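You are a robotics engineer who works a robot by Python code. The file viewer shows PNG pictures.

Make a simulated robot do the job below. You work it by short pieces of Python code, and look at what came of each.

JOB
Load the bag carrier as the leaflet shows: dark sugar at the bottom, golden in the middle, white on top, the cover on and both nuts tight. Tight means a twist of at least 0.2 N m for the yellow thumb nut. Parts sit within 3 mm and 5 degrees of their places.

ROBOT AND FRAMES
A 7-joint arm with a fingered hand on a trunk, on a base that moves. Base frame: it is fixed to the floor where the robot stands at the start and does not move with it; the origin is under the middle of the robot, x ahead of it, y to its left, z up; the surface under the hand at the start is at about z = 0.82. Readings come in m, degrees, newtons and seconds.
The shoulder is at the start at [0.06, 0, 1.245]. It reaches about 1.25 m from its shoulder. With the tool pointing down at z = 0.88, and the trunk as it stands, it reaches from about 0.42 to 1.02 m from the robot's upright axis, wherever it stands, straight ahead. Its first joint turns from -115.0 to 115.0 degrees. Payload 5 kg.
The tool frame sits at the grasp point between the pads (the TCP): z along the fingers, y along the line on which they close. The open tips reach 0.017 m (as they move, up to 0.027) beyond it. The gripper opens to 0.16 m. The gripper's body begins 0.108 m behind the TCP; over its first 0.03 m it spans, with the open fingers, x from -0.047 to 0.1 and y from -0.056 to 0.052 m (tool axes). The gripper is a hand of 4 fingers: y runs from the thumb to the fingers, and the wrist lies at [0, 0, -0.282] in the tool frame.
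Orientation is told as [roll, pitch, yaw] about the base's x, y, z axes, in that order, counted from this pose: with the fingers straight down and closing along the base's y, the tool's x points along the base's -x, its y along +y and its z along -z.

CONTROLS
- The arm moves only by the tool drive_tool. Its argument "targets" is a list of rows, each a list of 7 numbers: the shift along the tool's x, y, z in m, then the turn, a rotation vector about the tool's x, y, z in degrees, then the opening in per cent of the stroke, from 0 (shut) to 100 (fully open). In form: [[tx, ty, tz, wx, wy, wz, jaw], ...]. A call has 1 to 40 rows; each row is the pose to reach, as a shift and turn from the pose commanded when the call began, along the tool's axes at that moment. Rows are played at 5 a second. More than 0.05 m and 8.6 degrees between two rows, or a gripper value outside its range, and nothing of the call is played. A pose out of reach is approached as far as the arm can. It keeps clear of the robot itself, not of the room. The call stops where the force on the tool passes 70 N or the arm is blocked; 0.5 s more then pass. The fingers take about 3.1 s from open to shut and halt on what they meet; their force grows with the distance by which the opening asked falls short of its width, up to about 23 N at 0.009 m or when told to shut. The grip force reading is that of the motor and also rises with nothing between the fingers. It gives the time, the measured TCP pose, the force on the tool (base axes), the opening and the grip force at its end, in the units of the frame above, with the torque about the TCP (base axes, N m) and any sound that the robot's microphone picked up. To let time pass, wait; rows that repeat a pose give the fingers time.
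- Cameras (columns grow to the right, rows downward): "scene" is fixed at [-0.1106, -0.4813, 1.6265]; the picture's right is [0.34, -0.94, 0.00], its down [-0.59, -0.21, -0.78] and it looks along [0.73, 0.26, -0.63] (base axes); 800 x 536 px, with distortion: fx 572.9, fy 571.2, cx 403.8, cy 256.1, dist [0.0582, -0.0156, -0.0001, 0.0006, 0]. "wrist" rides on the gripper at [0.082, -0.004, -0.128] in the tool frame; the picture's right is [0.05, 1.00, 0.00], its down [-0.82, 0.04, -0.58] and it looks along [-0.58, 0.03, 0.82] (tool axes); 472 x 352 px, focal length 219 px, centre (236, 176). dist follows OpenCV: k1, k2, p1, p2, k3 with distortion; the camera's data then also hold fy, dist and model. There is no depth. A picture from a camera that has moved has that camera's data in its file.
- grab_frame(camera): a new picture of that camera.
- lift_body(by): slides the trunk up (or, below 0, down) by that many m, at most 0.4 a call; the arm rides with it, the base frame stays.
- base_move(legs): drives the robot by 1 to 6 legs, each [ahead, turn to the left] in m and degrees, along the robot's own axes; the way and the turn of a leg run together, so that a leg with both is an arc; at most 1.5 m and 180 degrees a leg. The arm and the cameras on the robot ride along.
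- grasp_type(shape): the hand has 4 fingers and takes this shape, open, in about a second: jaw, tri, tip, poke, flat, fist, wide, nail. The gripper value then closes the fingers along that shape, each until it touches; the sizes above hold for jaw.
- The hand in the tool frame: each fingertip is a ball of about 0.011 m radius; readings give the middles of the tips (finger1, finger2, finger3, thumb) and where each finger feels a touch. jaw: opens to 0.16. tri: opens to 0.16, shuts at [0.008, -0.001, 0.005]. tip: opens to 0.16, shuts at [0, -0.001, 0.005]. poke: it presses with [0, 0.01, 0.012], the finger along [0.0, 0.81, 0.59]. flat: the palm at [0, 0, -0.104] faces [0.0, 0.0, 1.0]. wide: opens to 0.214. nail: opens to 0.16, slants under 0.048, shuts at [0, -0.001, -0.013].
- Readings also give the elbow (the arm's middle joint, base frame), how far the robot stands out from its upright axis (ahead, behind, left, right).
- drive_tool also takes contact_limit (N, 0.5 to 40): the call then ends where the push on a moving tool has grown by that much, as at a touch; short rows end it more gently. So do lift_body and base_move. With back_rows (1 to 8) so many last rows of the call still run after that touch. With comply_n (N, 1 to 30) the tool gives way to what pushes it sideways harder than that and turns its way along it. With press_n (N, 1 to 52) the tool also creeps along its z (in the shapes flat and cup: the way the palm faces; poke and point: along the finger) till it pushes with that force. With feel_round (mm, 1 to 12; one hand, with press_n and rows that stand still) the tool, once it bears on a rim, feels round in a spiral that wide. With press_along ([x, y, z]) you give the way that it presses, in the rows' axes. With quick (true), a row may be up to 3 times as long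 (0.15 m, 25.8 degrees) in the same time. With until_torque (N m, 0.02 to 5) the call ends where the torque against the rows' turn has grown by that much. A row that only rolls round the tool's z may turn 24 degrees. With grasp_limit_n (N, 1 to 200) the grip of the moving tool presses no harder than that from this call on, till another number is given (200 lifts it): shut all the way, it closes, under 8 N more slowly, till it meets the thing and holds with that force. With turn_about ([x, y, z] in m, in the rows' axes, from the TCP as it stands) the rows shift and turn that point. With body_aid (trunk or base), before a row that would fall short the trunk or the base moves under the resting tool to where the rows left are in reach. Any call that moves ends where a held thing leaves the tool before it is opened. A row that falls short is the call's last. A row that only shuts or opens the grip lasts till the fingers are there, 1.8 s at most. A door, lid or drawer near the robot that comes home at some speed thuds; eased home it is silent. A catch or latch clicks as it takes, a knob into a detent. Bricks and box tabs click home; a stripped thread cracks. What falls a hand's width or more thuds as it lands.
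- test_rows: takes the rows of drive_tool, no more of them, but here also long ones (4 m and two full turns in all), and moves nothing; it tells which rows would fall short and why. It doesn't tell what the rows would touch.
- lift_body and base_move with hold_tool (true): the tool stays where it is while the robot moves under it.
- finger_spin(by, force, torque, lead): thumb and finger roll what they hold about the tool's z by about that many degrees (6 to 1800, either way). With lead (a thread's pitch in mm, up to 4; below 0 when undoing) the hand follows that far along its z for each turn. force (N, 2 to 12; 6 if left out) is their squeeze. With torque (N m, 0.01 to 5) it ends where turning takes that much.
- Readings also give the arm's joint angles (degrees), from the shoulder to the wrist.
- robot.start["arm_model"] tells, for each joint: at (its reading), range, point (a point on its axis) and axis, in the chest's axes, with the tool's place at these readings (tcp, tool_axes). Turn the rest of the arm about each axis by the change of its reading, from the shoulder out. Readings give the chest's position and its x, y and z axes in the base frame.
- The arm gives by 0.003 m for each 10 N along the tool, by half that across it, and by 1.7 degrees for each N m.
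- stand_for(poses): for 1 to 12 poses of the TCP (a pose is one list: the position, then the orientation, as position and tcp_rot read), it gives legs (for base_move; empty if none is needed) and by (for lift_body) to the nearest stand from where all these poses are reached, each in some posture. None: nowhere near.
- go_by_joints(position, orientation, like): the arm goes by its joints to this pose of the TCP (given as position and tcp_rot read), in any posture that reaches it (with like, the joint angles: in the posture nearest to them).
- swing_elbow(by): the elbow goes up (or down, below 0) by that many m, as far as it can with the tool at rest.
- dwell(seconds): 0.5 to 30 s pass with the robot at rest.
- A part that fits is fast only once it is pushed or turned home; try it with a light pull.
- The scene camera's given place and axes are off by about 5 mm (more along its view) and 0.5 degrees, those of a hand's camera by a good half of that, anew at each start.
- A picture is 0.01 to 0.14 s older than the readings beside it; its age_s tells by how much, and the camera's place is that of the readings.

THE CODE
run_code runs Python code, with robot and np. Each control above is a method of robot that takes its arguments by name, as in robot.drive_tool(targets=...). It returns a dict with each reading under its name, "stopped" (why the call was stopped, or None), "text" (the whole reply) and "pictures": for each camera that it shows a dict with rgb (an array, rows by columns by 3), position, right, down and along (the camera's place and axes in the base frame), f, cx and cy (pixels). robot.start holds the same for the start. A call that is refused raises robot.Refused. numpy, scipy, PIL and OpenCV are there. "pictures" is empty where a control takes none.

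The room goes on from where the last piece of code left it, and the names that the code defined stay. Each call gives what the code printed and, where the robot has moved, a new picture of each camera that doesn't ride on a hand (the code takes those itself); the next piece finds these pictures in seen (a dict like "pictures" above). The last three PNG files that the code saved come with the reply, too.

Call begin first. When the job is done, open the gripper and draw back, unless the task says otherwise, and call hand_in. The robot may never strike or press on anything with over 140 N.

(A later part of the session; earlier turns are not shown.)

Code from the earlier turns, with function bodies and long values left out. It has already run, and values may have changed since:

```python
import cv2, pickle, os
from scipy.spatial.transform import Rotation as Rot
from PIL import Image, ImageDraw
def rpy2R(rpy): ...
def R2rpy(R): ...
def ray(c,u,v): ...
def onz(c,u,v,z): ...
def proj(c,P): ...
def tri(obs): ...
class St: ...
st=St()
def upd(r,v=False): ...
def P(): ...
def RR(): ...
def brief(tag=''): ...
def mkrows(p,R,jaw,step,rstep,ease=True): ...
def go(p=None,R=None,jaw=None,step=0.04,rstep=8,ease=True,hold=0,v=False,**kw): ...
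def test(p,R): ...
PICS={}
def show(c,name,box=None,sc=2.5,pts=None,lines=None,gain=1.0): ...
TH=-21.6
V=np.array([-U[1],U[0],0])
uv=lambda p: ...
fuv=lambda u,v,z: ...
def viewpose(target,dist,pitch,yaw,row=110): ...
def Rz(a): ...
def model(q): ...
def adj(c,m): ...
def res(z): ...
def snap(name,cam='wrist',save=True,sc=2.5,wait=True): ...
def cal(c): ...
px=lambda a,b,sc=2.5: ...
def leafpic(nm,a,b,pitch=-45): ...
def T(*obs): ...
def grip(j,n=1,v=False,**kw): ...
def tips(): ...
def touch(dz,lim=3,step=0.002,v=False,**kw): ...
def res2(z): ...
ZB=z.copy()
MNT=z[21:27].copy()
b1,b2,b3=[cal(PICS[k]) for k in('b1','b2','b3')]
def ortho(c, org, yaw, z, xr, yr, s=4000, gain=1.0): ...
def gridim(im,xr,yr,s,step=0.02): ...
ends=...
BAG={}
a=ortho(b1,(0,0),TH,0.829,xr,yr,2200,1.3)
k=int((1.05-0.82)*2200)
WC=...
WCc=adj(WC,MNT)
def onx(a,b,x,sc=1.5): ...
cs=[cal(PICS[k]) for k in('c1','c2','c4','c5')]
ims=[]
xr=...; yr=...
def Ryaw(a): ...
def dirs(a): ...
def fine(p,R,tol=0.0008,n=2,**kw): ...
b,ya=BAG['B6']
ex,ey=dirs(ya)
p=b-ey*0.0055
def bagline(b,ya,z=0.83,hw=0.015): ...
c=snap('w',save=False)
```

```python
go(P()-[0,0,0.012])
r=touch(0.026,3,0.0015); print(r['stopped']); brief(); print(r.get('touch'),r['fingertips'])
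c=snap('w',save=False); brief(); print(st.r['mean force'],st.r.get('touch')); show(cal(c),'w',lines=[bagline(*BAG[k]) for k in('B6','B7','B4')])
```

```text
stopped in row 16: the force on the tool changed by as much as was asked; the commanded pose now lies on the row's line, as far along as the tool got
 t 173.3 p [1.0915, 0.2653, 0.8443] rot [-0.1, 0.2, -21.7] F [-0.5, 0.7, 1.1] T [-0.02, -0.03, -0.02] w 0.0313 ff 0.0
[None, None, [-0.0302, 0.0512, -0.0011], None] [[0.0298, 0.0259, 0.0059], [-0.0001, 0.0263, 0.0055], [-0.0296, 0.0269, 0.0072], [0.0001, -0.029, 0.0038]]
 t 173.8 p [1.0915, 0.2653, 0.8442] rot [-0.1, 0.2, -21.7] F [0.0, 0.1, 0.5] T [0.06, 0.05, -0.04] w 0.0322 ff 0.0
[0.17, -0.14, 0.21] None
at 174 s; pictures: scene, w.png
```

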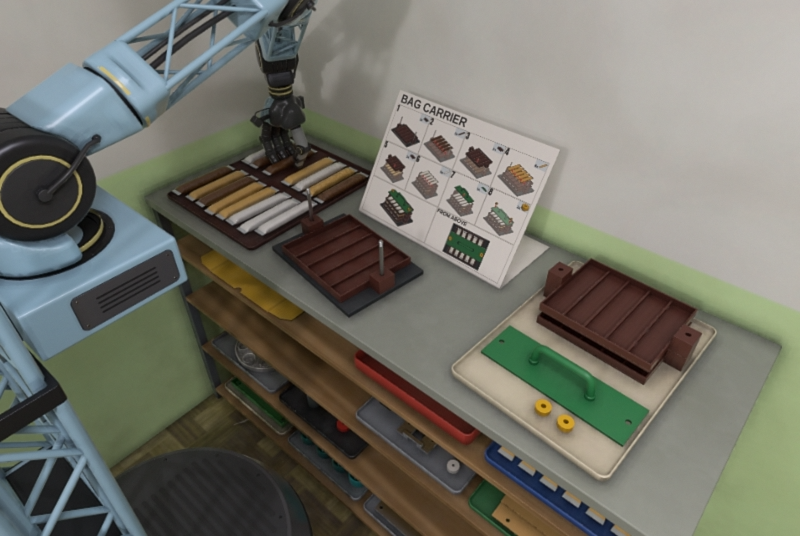

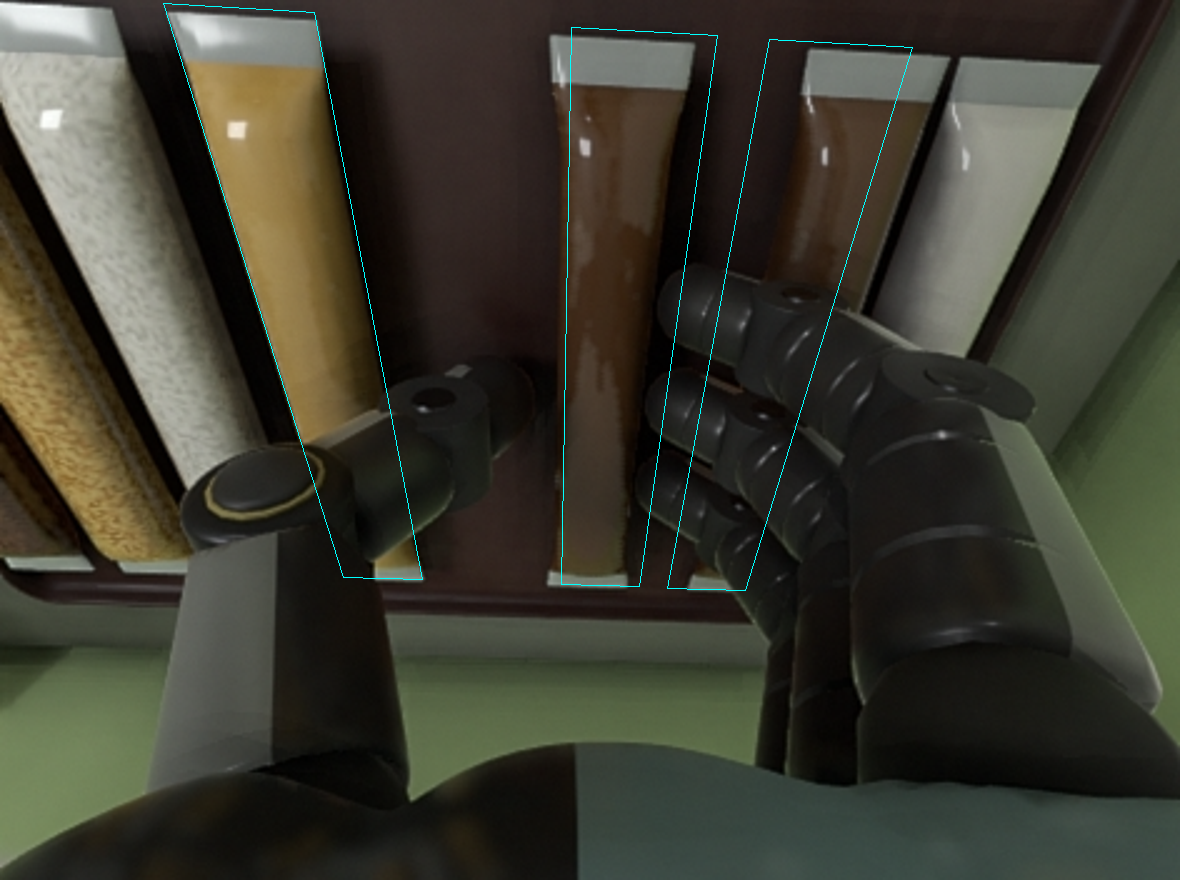

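```python
r=grip(0,1,grasp_limit_n=7); r=grip(0,2); brief(); print(r.get('touch'),r['fingertips'])
c=snap('w0',save=False)
r=go(P()+[0,0,0.03],step=0.008); brief(); print(r.get('touch'),r['fingertips'])
upd(robot.dwell(seconds=2)); print(st.r['mean force'])
c=snap('w',save=False); show(cal(c),'w')
s=snap('s',cam='scene',save=False,wait=False); show(s,'s1',box=(200,90,360,210),sc=6)
```

```text
t 175.5 p [1.0915, 0.2652, 0.8443] rot [-0.2, 0.2, -21.7] F [0.7, 0.0, 0.4] T [-0.04, 0.02, 0.0] w 0.021 ff 7.1
[[0.0299, 0.0133, 0.0087], [0.0001, 0.0131, 0.0087], [-0.03, 0.0115, 0.0084], [0.0001, -0.0143, 0.0066]] [[0.0299, 0.0205, 0.0061], [-0.0005, 0.0208, 0.0065], [-0.0306, 0.0212, 0.0065], [-0.0002, -0.0232, 0.0041]]
 t 177.5 p [1.0899, 0.2649, 0.8737] rot [-0.2, 0.2, -21.7] F [0.0, 0.3, -0.2] T [-0.04, 0.0, 0.0] w 0.021 ff 7.2
[[0.0299, 0.0133, 0.008], [-0.0005, 0.0131, 0.0096], [-0.0299, 0.0125, 0.0078], [0.001, -0.0139, 0.0069]] [[0.0296, 0.0219, 0.0074], [-0.0005, 0.0208, 0.0065], [-0.0306, 0.0212, 0.0065], [-0.0002, -0.0232, 0.0041]]
[0.25, 0.04, -0.33]
at 180 s; pictures: scene, w.png, s1.png
```

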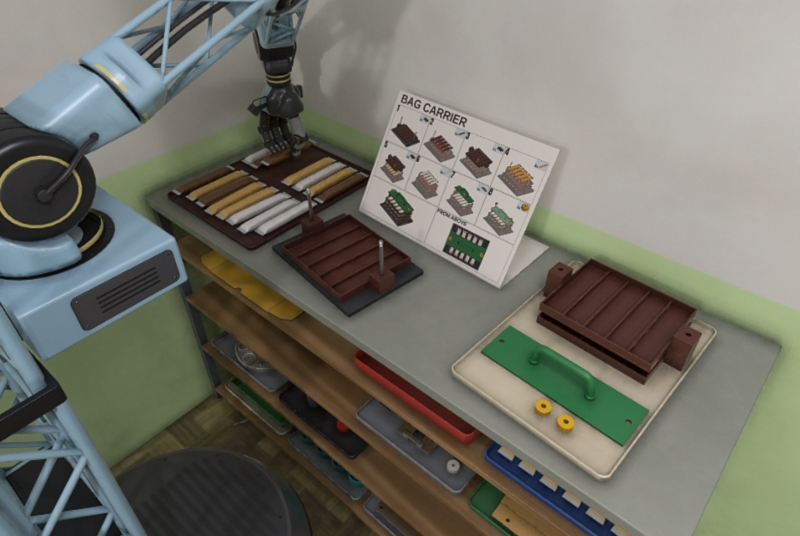

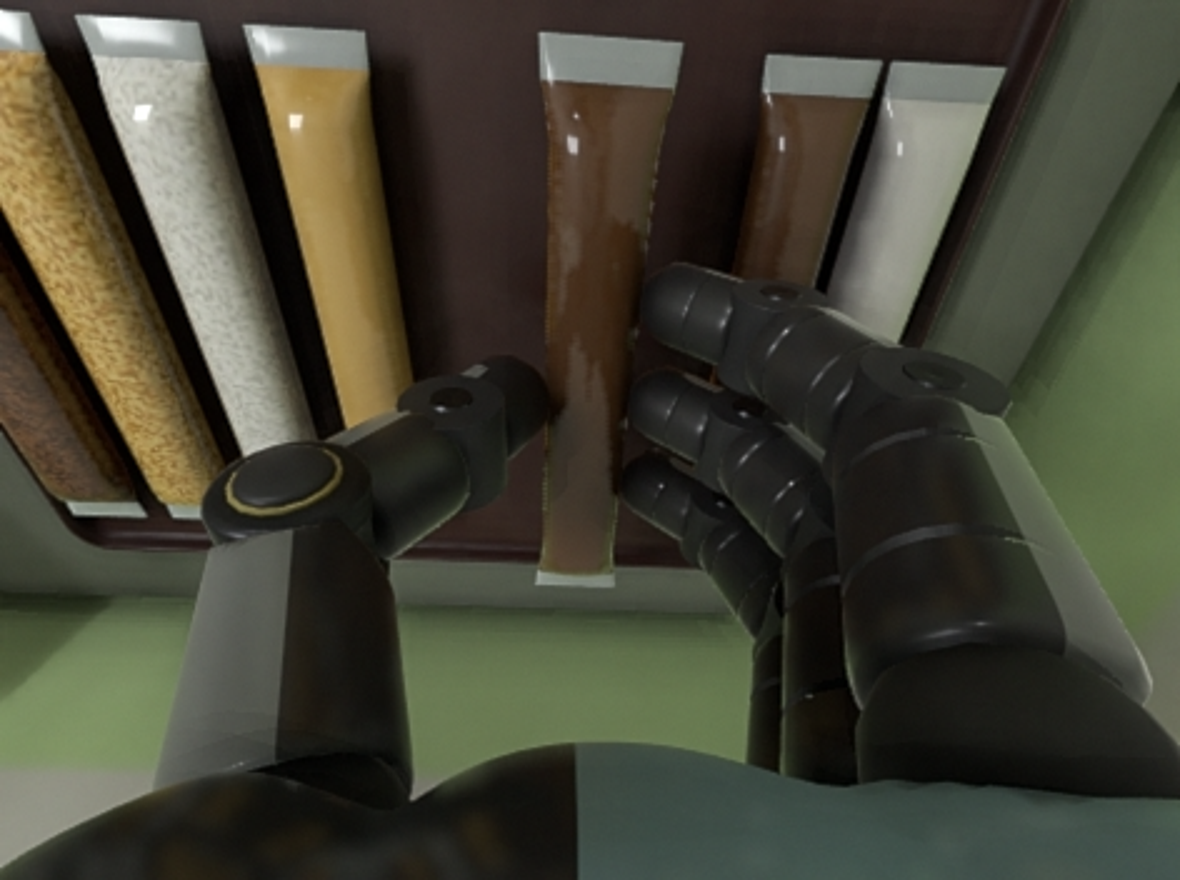

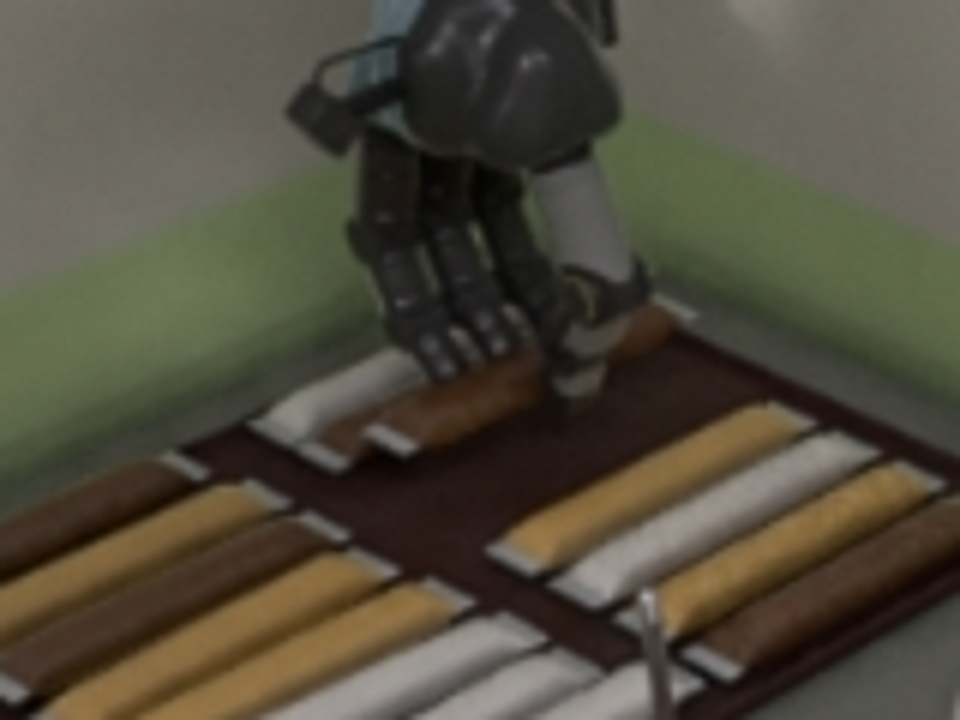

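```python
from scipy.ndimage import map_coordinates, gaussian_filter
from scipy.optimize import minimize
def onzc(c,u,v,z): return onz(c,u,v,z)
for a in [(539,32),(683,42),(535,585),(615,586)]: print(onz(WCc,*px(*a),0.0138))
def gray(c,s=0.6): return gaussian_filter(c['rgb'].astype(float).min(2),s)
def edge_score(G,c,A,B,inside,n=12,d=0.9):
    t=np.linspace(0,1,n)[:,None]; Q=proj(c,A+(B-A)*t); e=Q[-1]-Q[0]; e/=np.linalg.norm(e); nn=np.array([-e[1],e[0]])
    if (proj(c,inside)[0]-Q.mean(0))@nn<0: nn=-nn
    f=lambda Z:map_coordinates(G,[Z[:,1],Z[:,0]],order=1,mode='nearest')
    ok=(Q[:,0]>1)&(Q[:,1]>1)&(Q[:,0]<G.shape[1]-2)&(Q[:,1]<G.shape[0]-2)
    return np.mean((f(Q+d*nn)-f(Q-d*nn))*ok)
BL,BW=0.0850,0.0150
def bagscore(G,c,x,y,ya,z,L=BL,ends=(1,-1),dz=0):
    ex,ey=dirs(ya); b=np.array([x,y,z]); s=0
    for e in ends:
        m=b+ex*L*e+[0,0,dz*e]
        s+=edge_score(G,c,m-ey*0.012,m+ey*0.012,m-ex*e*0.004)
        for t in(1,-1): s+=0.5*edge_score(G,c,m+ey*BW*t-ex*e*0.001,m+ey*BW*t-ex*e*0.007,m-ex*e*0.004,n=5)
    return s
def fitbag(c,x,y,ya,z,rng=0.006,freez=False,ends=(1,-1),G=None):
    if G is None: G=gray(c)
    Gs=gaussian_filter(G,1.0); ex,ey=dirs(ya); best=(-1e9,)
    g=np.arange(-rng,rng+1e-9,0.002)
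    for a in g:
        for b in g:
            for dy in(-3,0,3):
                p=np.array([x,y,0])+ex*a+ey*b; s=bagscore(Gs,c,p[0],p[1],ya+dy,z,ends=ends)
                if s>best[0]: best=(s,p[0],p[1],ya+dy)
    q=np.array([best[1]*1000,best[2]*1000,best[3],z*1000])
    for GG in(Gs,G):
        f=lambda q:-bagscore(GG,c,q[0]/1000,q[1]/1000,q[2],q[3]/1000 if freez else z,ends=ends)
        r=minimize(f,q,method='Nelder-Mead',options=dict(initial_simplex=np.vstack([q,q+np.eye(4)*0.8]),xatol=0.03,fatol=0.01)); q=r.x
    return np.array([q[0]/1000,q[1]/1000,q[3]/1000 if freez else z]),q[2],-r.fun
def toolcam(c):
    d=dict(WCc); d['rgb']=c['rgb']; return d
tc=toolcam(PICS['w'])
print(fitbag(tc,0,0,0,0.0138)); bi=fitbag(tc,0,0,0,0.0138,freez=True); print(bi)
show(tc,'w',lines=[bagline(bi[0],bi[1],bi[0][2])])
```

```text
[ 0.0847 -0.0148  0.0138]
[0.0845 0.0151 0.0138]
[-0.0862 -0.017   0.0138]
[-0.0853  0.0138  0.0138]
(array([-0.0003, -0.0007,  0.0138]), np.float64(0.5857937949891756), np.float64(218.93473290667814))
(array([-0.0003, -0.0008,  0.0133]), np.float64(0.5921777788342399), np.float64(221.33324305598896))
at 180 s; pictures: w.png
```

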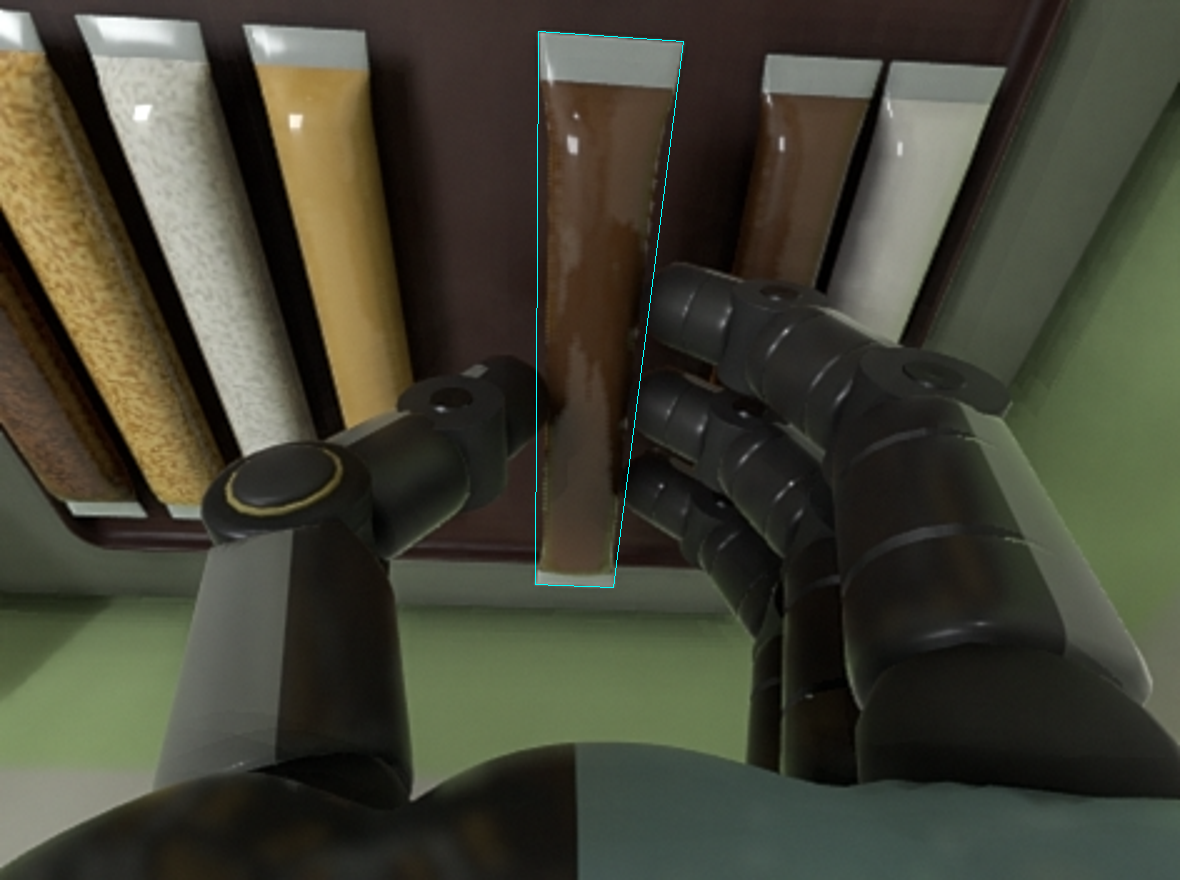

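```python
CAR=np.array([ZB[0],ZB[1],ZB[2]])
def car(x,y,z,C=None):
    C=CAR if C is None else C
    return Rz(C[2])@np.array([x,y,0])+[C[0],C[1],z]
def traylines(C,zr):
    L=[[car(x*0.0915,y*0.107,zr,C) for x,y in((1,1),(1,-1),(-1,-1),(-1,1),(1,1))]]
    for y in(-0.063,-0.021,0.021,0.063): L.append([car(-0.088,y,zr-0.009,C),car(0.088,y,zr-0.009,C)])
    return L
def placepose(lane_y,z,bi,flip=False,C=None,dx=0):
    C=CAR if C is None else C
    # tool yaw so that the bag lies along the lane
    yaw=C[2]+(180 if flip else 0)+bi[1]
    R=Ryaw(yaw); p=car(dx,lane_y,z,C)-R@np.array([bi[0][0],bi[0][1],0])
    return p,R
go(P()+[0,0,0.06]); go(fuv(0.73,0.52,1.02),Ryaw(-25))
p,R=placepose(0,0.885,bi)
print('check',(R@Rz(bi[1])[:,0]),dirs(CAR[2])[0])
go([p[0],p[1],1.02],R); fine(p,R); brief(); print(st.r['joint angles'])
c=cal(snap('h',save=False)); show(c,'w',lines=traylines(CAR,0.8486),gain=1.4)
print(fitbag(toolcam(c),0,0,0,0.0138,freez=True))
```

```text
check [-0.8697  0.4936  0.    ] [ 0.8697 -0.4936 -0.    ]
 t 188.1 p [0.7591, -0.0427, 0.8851] rot [-0.1, -0.2, -28.8] F [-0.1, 0.6, -0.2] T [0.02, -0.02, -0.01] w 0.0211 ff 7.1
[39.6, 47.5, 39.4, 128.6, -70.3, 29.9, -25.4]
(array([-0.0004, -0.0009,  0.0134]), np.float64(0.4641965011931186), np.float64(322.9352936629921))
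at 189 s; pictures: scene, w.png
```

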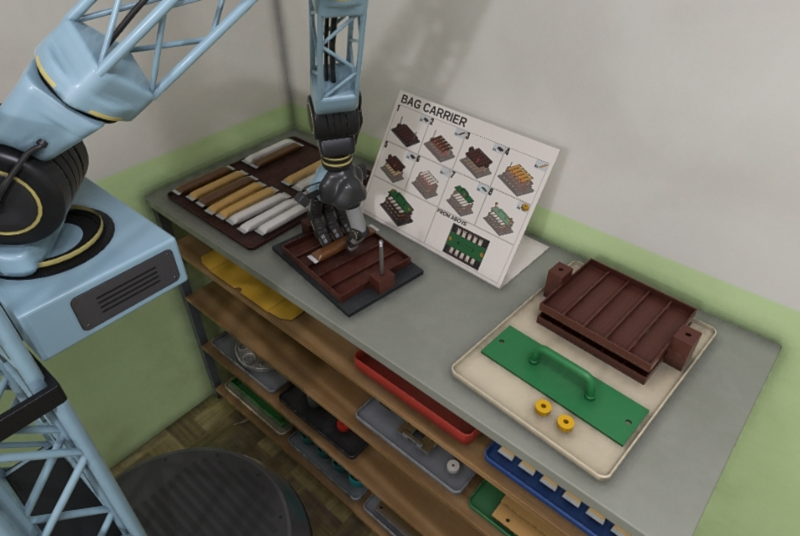

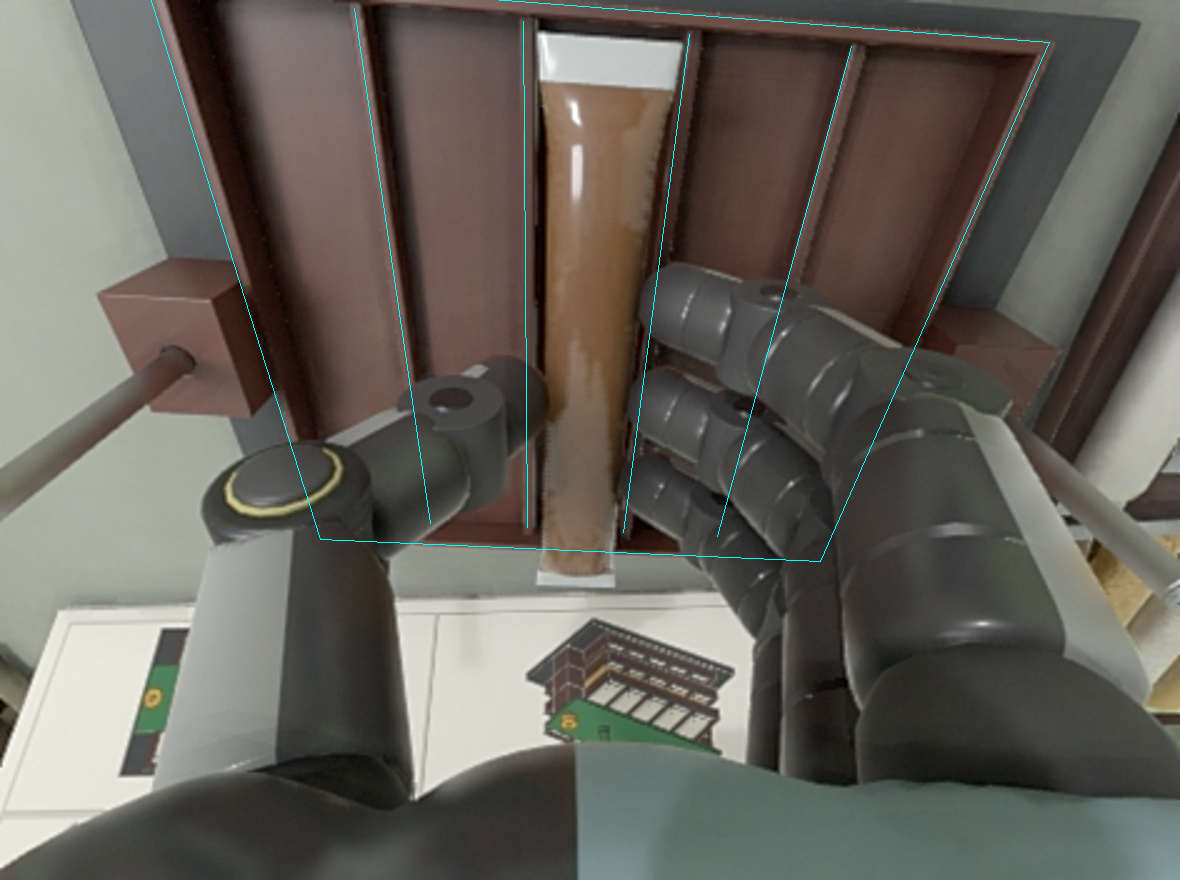

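```python
p,R=placepose(0.0008,0.868,bi); fine(p,R)
r=touch(0.018,2.5,0.001); print(r['stopped']); brief(); print(r.get('touch'),r['fingertips'])
c=cal(snap('h',save=False)); brief(); show(c,'w',lines=traylines(CAR,0.8486),gain=1.4)
print(fitbag(toolcam(c),0,0,0,0.0138,freez=True))
```

```text
stopped in row 4: the force on the tool changed by as much as was asked; the commanded pose now lies on the row's line, as far along as the tool got
 t 193.1 p [0.7588, -0.0417, 0.8651] rot [-0.4, 0.1, -28.9] F [-0.7, -0.2, 0.3] T [0.0, 0.02, -0.01] w 0.021 ff 7.1
[[0.03, 0.0121, 0.0086], [0.0002, 0.0139, 0.0111], [-0.0305, 0.013, 0.0095], [-0.0004, -0.0139, 0.0065]] [[0.03, 0.0208, 0.006], [0.0007, 0.021, 0.006], [-0.0306, 0.0212, 0.0065], [-0.0002, -0.0232, 0.0041]]
 t 193.6 p [0.7588, -0.0417, 0.8651] rot [-0.4, 0.1, -28.9] F [-0.7, -0.6, 1.0] T [0.0, -0.03, -0.01] w 0.021 ff 7.2
(array([-0.0004, -0.0012,  0.0137]), np.float64(0.24846823145712885), np.float64(430.9351429572877))
at 194 s; pictures: scene, w.png
```

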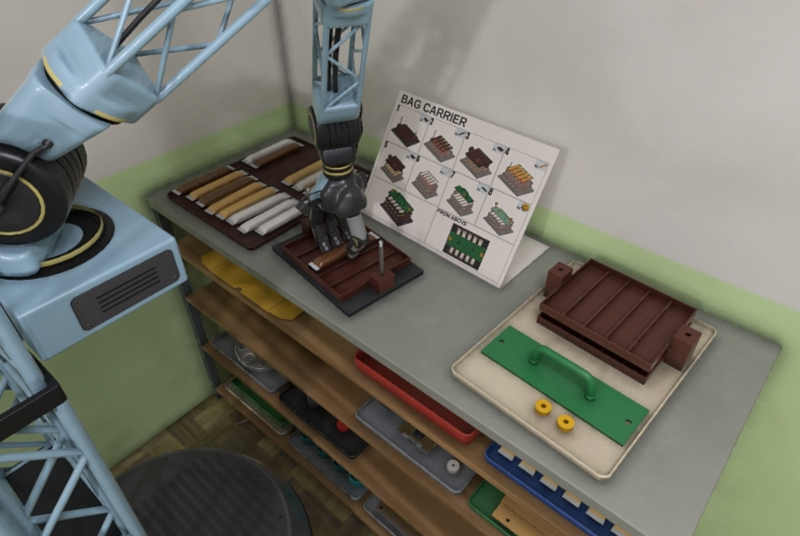

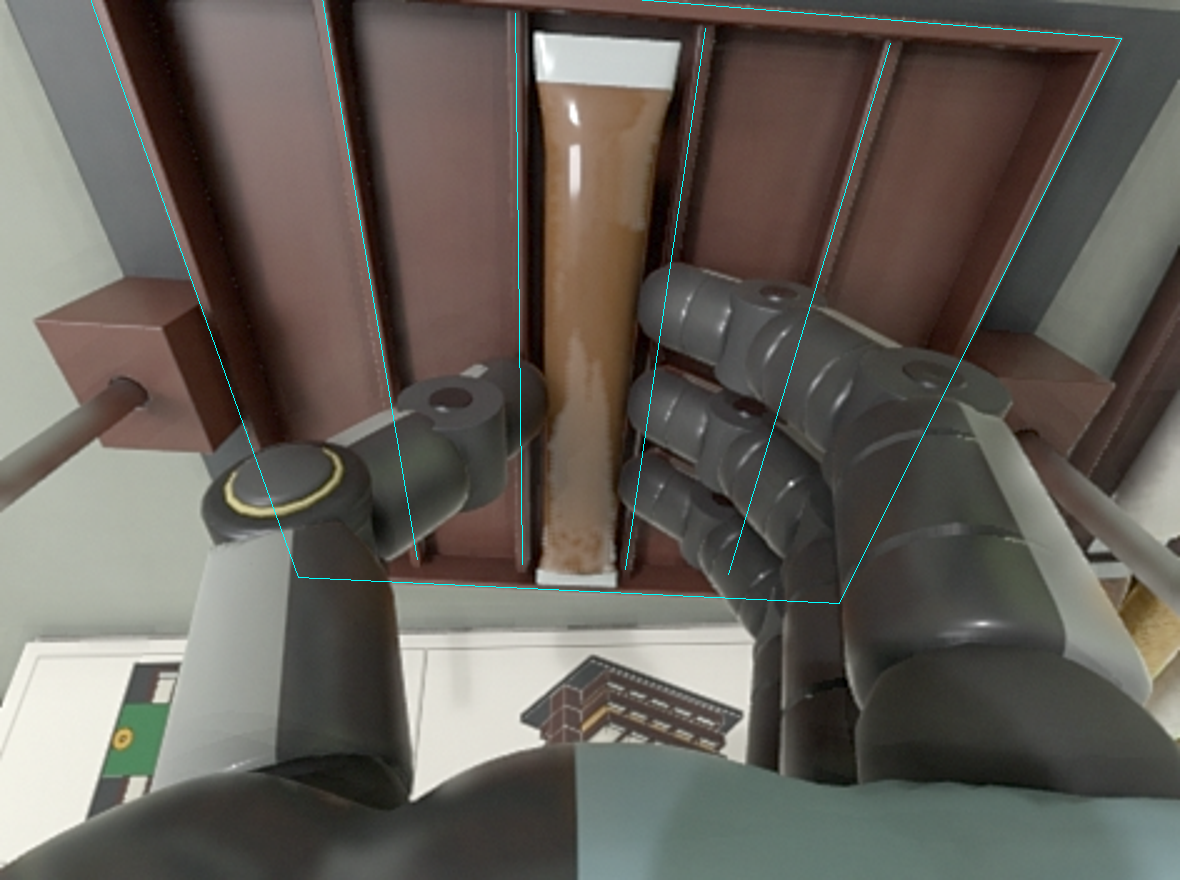

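```python
r=touch(0.014,4,0.001); print(r['stopped']); brief(); print(r.get('touch'),r['fingertips'])
c=cal(snap('h',save=False)); brief(); print(st.r['mean force']); show(c,'w',lines=traylines(CAR,0.8486),gain=1.4)
print(fitbag(toolcam(c),0,0,0,0.0138,freez=True))
```

```text
stopped in row 4: the force on the tool changed by as much as was asked; the commanded pose now lies on the row's line, as far along as the tool got
 t 194.8 p [0.759, -0.0415, 0.865] rot [-0.4, 0.1, -28.9] F [-0.1, -0.3, 1.5] T [0.01, 0.02, 0.0] w 0.021 ff 7.3
[[0.0307, 0.0116, 0.0079], [-0.0001, 0.0139, 0.0105], [-0.0314, 0.014, 0.0102], [0.0004, -0.0134, 0.0069]] [[0.03, 0.0208, 0.006], [0.0007, 0.021, 0.006], [-0.0306, 0.0212, 0.0065], [-0.0002, -0.0232, 0.0041]]
 t 195.4 p [0.759, -0.0416, 0.865] rot [-0.4, 0.1, -28.9] F [-0.1, -0.6, 1.6] T [0.02, -0.04, -0.01] w 0.021 ff 6.9
[-0.37, -0.24, 1.1]
(array([-0.0004, -0.001 ,  0.0138]), np.float64(0.39257307458504465), np.float64(400.07137011843355))
at 195 s; pictures: scene, w.png
```

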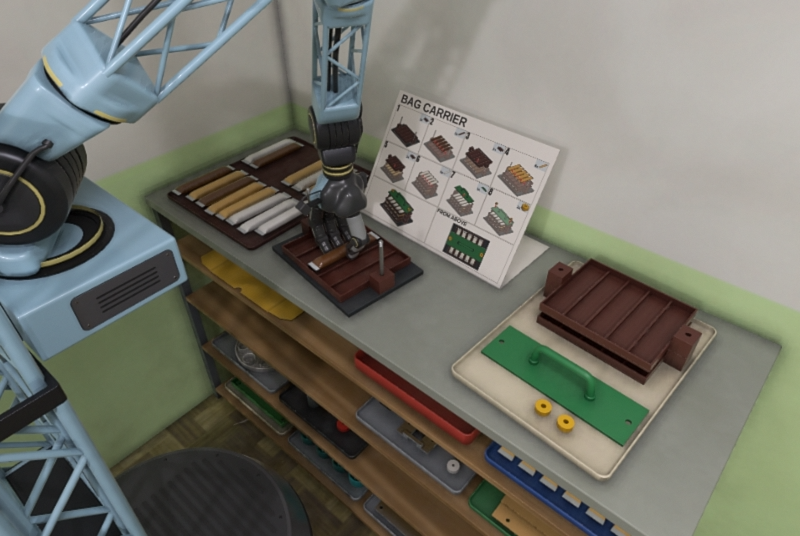

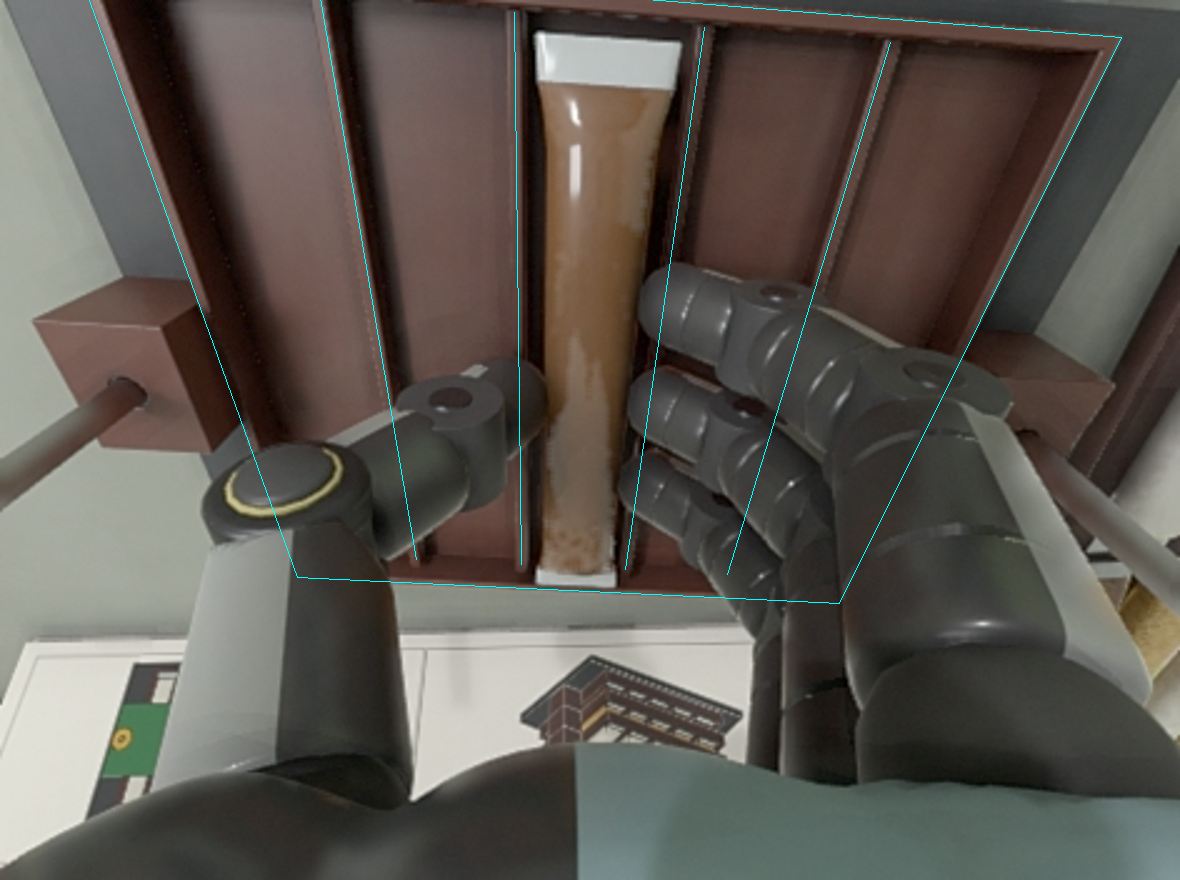

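```python
go(P()+[0,0,0.001])
r=grip(19,3); brief()
c=cal(snap('h',save=False)); 
def incar(b,C=None):
    C=CAR if C is None else C
    d=Rz(-C[2])@(b[0]-[C[0],C[1],0]); a=(b[1]-C[2]+90)%180-90
    return np.round([d[0]*1000,d[1]*1000,d[2]*1000,a,b[2]],1)
q=car(0,0,0); print(incar(fitbag(c,q[0],q[1],CAR[2],0.843,freez=True)))
show(c,'w0',lines=traylines(CAR,0.8486),gain=1.4)
go(P()+[0,0,0.05],step=0.02)
go(P()+[0,0,0.07],jaw=60)
c=cal(snap('h2',save=False)); b=fitbag(c,q[0],q[1],CAR[2],0.843,freez=True); print(incar(b))
show(c,'w',lines=traylines(CAR,0.8486),gain=1.4)
```

```text
t 197.3 p [0.7588, -0.0423, 0.8666] rot [-0.4, 0.1, -28.9] F [0.9, -0.8, 0.1] T [0.01, -0.04, -0.03] w 0.0304 ff 0.1
[ -0.3  -2.  844.1   0.5 419.5]
[  0.1  -2.2 844.9   0.3 373.8]
at 201 s; pictures: scene, w0.png, w.png
```

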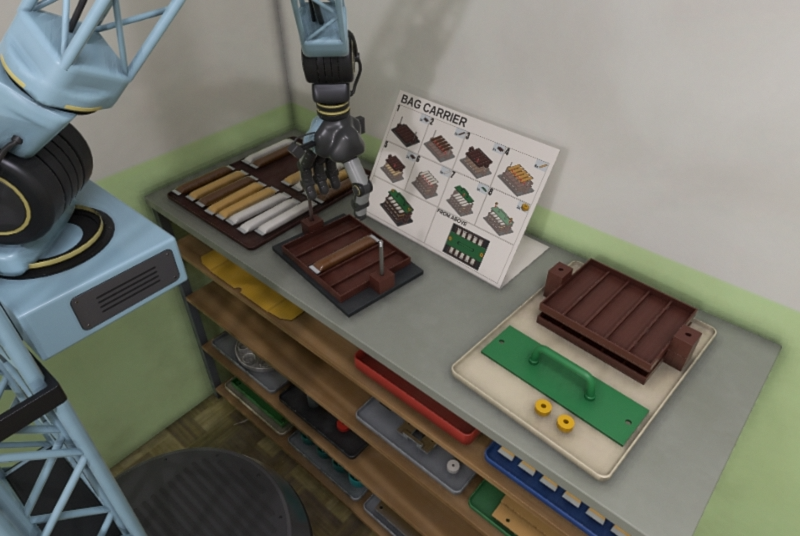

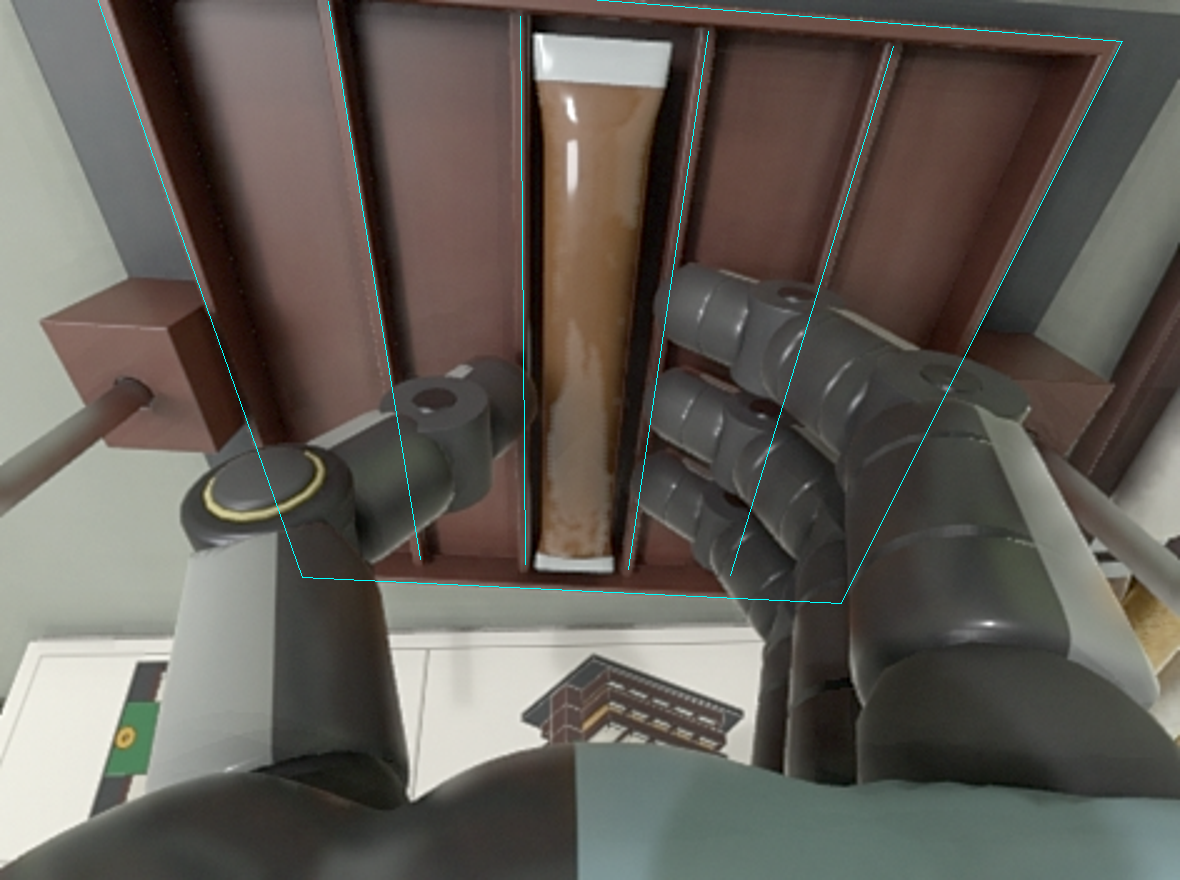

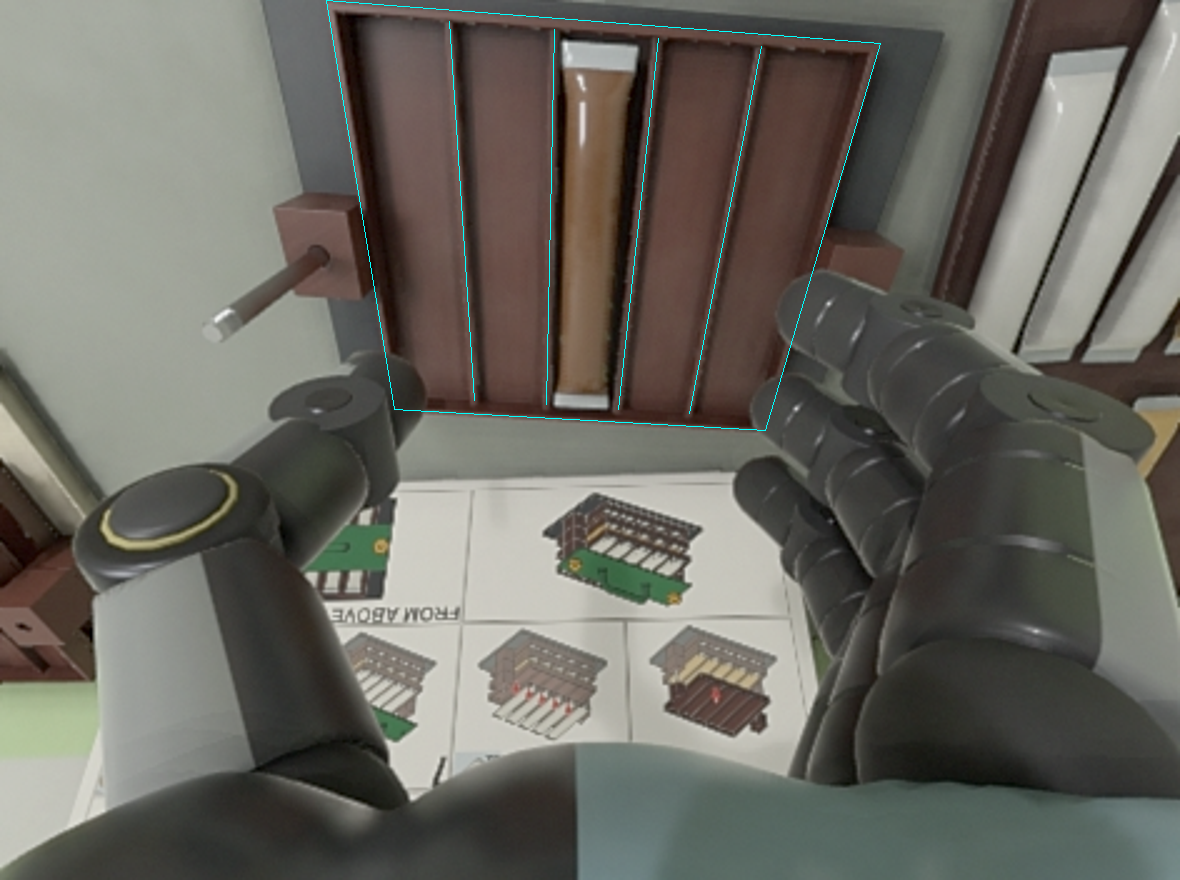

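```python
import matplotlib; matplotlib.use('Agg'); import matplotlib.pyplot as plt
def profile(c,z,xs,ys,C=None,ch=0):
    C=CAR if C is None else C
    X,Y=np.meshgrid(xs,ys,indexing='ij'); W=np.stack([X,Y,0*X],-1).reshape(-1,3)@Rz(C[2]).T+[C[0],C[1],z]
    q=proj(c,W); return map_coordinates(c['rgb'][...,ch].astype(float),[q[:,1],q[:,0]],order=3,mode='nearest').reshape(X.shape)
ys=np.arange(-0.12,0.12,0.0002)
fig,ax=plt.subplots(4,1,figsize=(16,12))
for a,(k,xs) in zip(ax,[('h',np.linspace(-0.076,-0.045,20)),('h2',np.linspace(-0.075,-0.03,30)),('c1',np.linspace(-0.075,-0.03,30)),('c4',np.linspace(-0.075,0.075,40))]):
    c=cal(PICS[k]); a.plot(ys*1000,profile(c,0.845,xs,ys).mean(0)); a.set_title(k+str(incar((c['position'],0,0)))); a.set_xticks(np.arange(-120,121,5)); a.grid(); a.set_ylim(0,160)
plt.tight_layout(); plt.savefig('o.png',dpi=90)
```

```text
Traceback (most recent call last):
  File "code30", line 2, in <module>
    import matplotlib; matplotlib.use('Agg'); import matplotlib.pyplot as plt
    ^^^^^^^^^^^^^^^^^
ModuleNotFoundError: No module named 'matplotlib'
at 201 s; pictures: none, as the robot has not moved
```

```python
def profile(c,z,xs,ys,C=None,ch=0):
    C=CAR if C is None else C
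    X,Y=np.meshgrid(xs,ys,indexing='ij'); W=np.stack([X,Y,0*X],-1).reshape(-1,3)@Rz(C[2]).T+[C[0],C[1],z]
    q=proj(c,W); return map_coordinates(c['rgb'][...,ch].astype(float),[q[:,1],q[:,0]],order=3,mode='nearest').reshape(X.shape)
def plot(curves,name='o.png',W=1500,H=220,ymax=170,tick=10):
    im=Image.new('RGB',(W,H*len(curves)),'white'); d=ImageDraw.Draw(im)
    for i,(t,x,y) in enumerate(curves):
        fx=lambda v:(v-x[0])/(x[-1]-x[0])*W
        for v in np.arange(np.ceil(x[0]/tick)*tick,x[-1],tick):
            d.line([fx(v),i*H,fx(v),i*H+H-12],fill=(210,210,210)); d.text((fx(v)-8,i*H+H-12),'%g'%v,fill='black')
        d.line([(fx(a),i*H+H-12-min(b,ymax)/ymax*(H-14)) for a,b in zip(x,y)],fill='red'); d.text((4,i*H+2),t,fill='blue')
    im.save(name)
ys=np.arange(-0.12,0.12,0.0002); cv=[]
for k,xs in [('h',np.linspace(-0.076,-0.045,20)),('h2',np.linspace(-0.075,-0.03,30)),('c1',np.linspace(-0.075,-0.03,30)),('c4',np.linspace(-0.075,0.075,40))]:
    c=cal(PICS[k]); cv.append((k+str(incar((c['position'],0,0))),ys*1000,profile(c,0.845,xs,ys).mean(0)))
plot(cv)
```

```text
at 201 s; pictures: o.png
```

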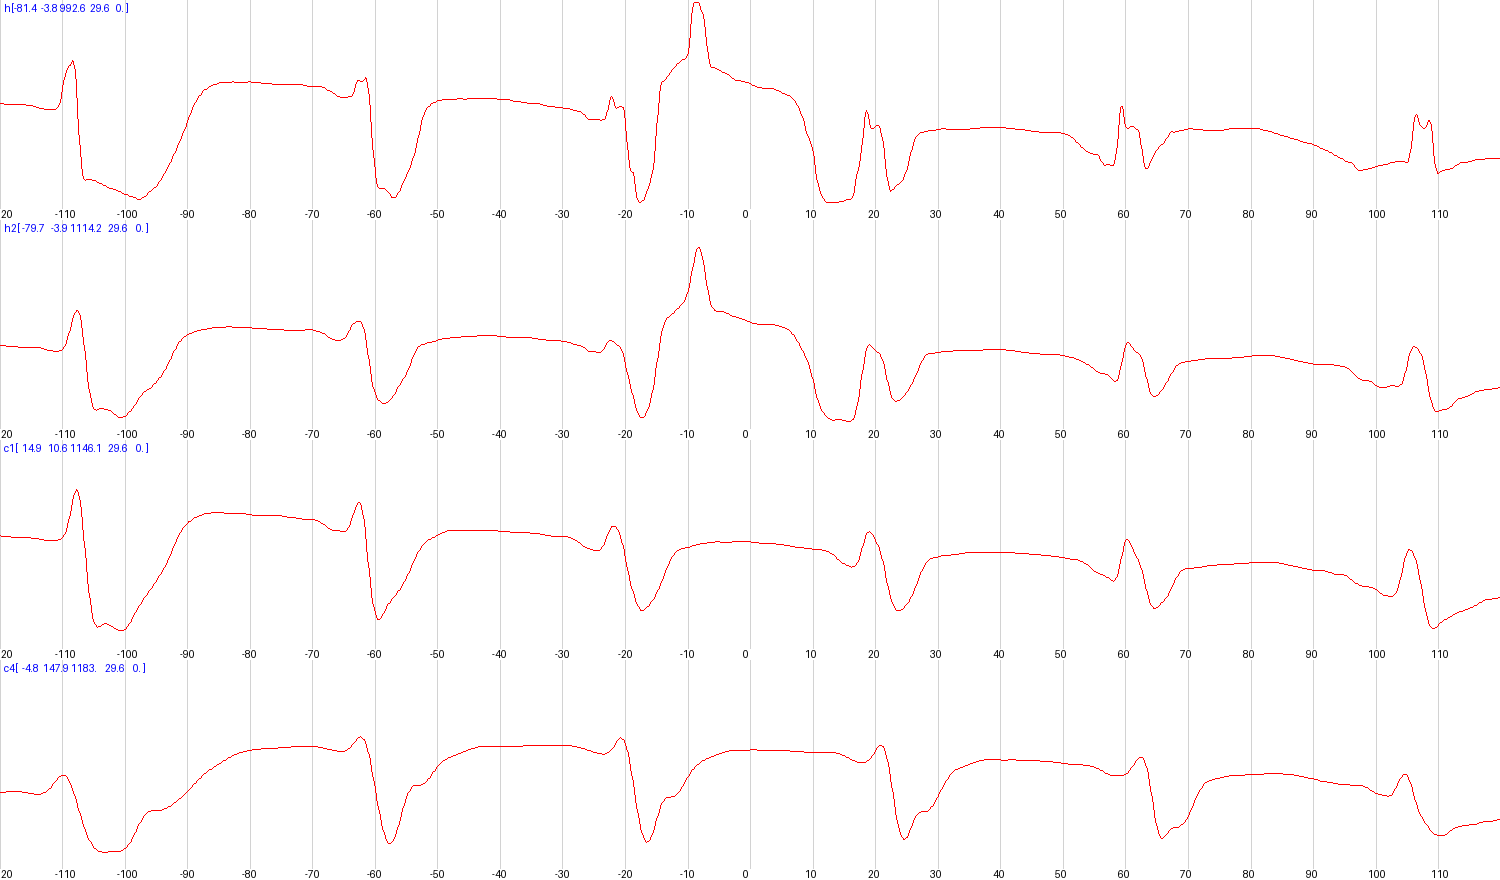

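```python
CAR[:2]=car(0,-0.0007,0)[:2]
PITCH=0.041; ZR=0.8495
def traylines(C,zr):
    L=[[car(x*0.0915,y*0.107,zr,C) for x,y in((1,1),(1,-1),(-1,-1),(-1,1),(1,1))]]
    for y in(-1.5,-.5,.5,1.5): L.append([car(-0.088,y*PITCH,zr-0.0045,C),car(0.088,y*PITCH,zr-0.0045,C)])
    return L
def handmask(c,jaw_w):
    return None
def trayscore(G,c,C,zr,d=0.0028,xs=(-0.08,0.08),divs=True):
    segs=[]
    for y in(-0.1055,0.1055):
        segs+= [((xs[0],y),(-0.03,y),zr,(0,1),1),((0.03,y),(xs[1],y),zr,(0,1),1)] if xs[1]>0.03 else [((xs[0],y),(xs[1],y),zr,(0,1),1)]
    if divs:
        for y in(-1.5,-.5,.5,1.5): segs.append(((xs[0],y*PITCH),(xs[1],y*PITCH),zr-0.0045,(0,1),1))
    for x in(-0.09,0.09): segs.append(((x,-0.1),(x,0.1),zr,(1,0),1.5))
    t=np.linspace(0,1,25)[:,None]; Wp=[];wt=[]
    for A,B,z,n,w in segs:
        Q=np.array(A)+(np.array(B)-A)*t
        Wp.append(np.stack([np.c_[Q+np.array(n)*d*k,np.full(len(Q),z)] for k in(-1,0,1)],1)); wt+=[w]*len(Q)
    Wp=np.concatenate(Wp); q=proj(c,Wp.reshape(-1,3)@Rz(C[2]).T+[C[0],C[1],0])
    v=map_coordinates(G,[q[:,1],q[:,0]],order=1,mode='constant',cval=np.nan).reshape(-1,3)
    s=np.nan_to_num(np.clip(v[:,1]-v[:,0],-25,25)+np.clip(v[:,1]-v[:,2],-25,25))
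    return float(s@np.array(wt))/len(s)
def fittray(c,C0,zr,freez=False,rng=0.003,**kw):
    G=gaussian_filter(c['rgb'][...,0].astype(float),0.5); best=(-1e9,)
    g=np.arange(-rng,rng+1e-9,0.001)
    for a in g:
        for b in g:
            p=car(a,b,0,C0); s=trayscore(G,c,[p[0],p[1],C0[2]],zr,**kw)
            if s>best[0]: best=(s,p[0],p[1])
    q=np.array([best[1]*1000,best[2]*1000,C0[2]*2,zr*1000])
    f=lambda q:-trayscore(G,c,[q[0]/1000,q[1]/1000,q[2]/2],q[3]/1000 if freez else zr,**kw)
    r=minimize(f,q,method='Nelder-Mead',options=dict(initial_simplex=np.vstack([q,q+np.eye(4)*0.7]),xatol=0.02,fatol=0.005)); q=r.x
    return np.array([q[0]/1000,q[1]/1000,q[2]/2]),(q[3]/1000 if freez else zr),-r.fun
for k in('h','h2','c1','c2','c3','c4','c6'):
    C,zr,s=fittray(cal(PICS[k]),CAR,ZR,freez=True); print(k,incar((np.array([C[0],C[1],zr]),C[2],s)))
ZS=0.8305
def refit(c,names,rng=0.004):
    G=gray(c)
    for k in names:
        b,ya=BAG[k]; f=fitbag(c,b[0],b[1],ya,ZS,rng=rng,G=G); print(k,'moved',np.round((uv(f[0])-uv(b))[:2]*1000,1),round(f[1],1),round(f[2])); BAG[k]=(f[0],f[1])
BAG['B7']=(BAG['B7'][0]+V*0.008,BAG['B7'][1]); del BAG['B6']
refit(cal(PICS['w']),['B7','B8'])
def hoverbag(k,off,side,jaw=18,zt=0.875):
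    b,ya=BAG[k]; ex,ey=dirs(ya); p=b-ex*off+ey*side; p[2]=zt
    q=uv(P())
    if q[1]<0.45: go(fuv(0.72,0.5,1.02),Ryaw(TH),jaw=jaw)
    go(p+[0,0,0.04],Ryaw(ya),jaw=jaw); fine(p,Ryaw(ya)); return cal(snap('hv',save=False,wait=False))
go(P()+[0,0,0.03])
c=hoverbag('B7',0.038,-0.008); brief(); print(uv(st.r['elbow']),st.r['fingertips'])
refit(c,['B7'])
show(c,'w',lines=[bagline(*BAG[k]) for k in('B7','B8')])
```

```text
h [  0.8  -0.  849.6   0.4  24.5]
h2 [  0.8  -0.2 849.9   0.   36.1]
c1 [ -0.5  -0.6 849.4  -0.   42.5]
c2 [ -0.7  -0.1 852.    0.   41. ]
c3 [ -0.8   0.4 851.7  -0.   42.1]
c4 [  0.    0.9 851.4   0.1  35.9]
c6 [ -0.2  -1.4 850.    0.2  38.5]
B7 moved [ 0.9 -0.2] -22.3 147
B8 moved [0.8 0.1] -21.7 156
 t 210.0 p [1.0745, 0.3234, 0.874] rot [0.0, 0.1, -22.0] F [0.7, -0.2, 0.2] T [0.0, -0.05, 0.02] w 0.0288 ff 0.1
[0.7021 0.3575 1.4157] [[0.0303, 0.0251, 0.0069], [0.0001, 0.025, 0.006], [-0.0303, 0.0254, 0.0076], [-0.0005, -0.0273, 0.0046]]
B7 moved [0.9 0.2] -21.7 280
at 210 s; pictures: scene, w.png
```

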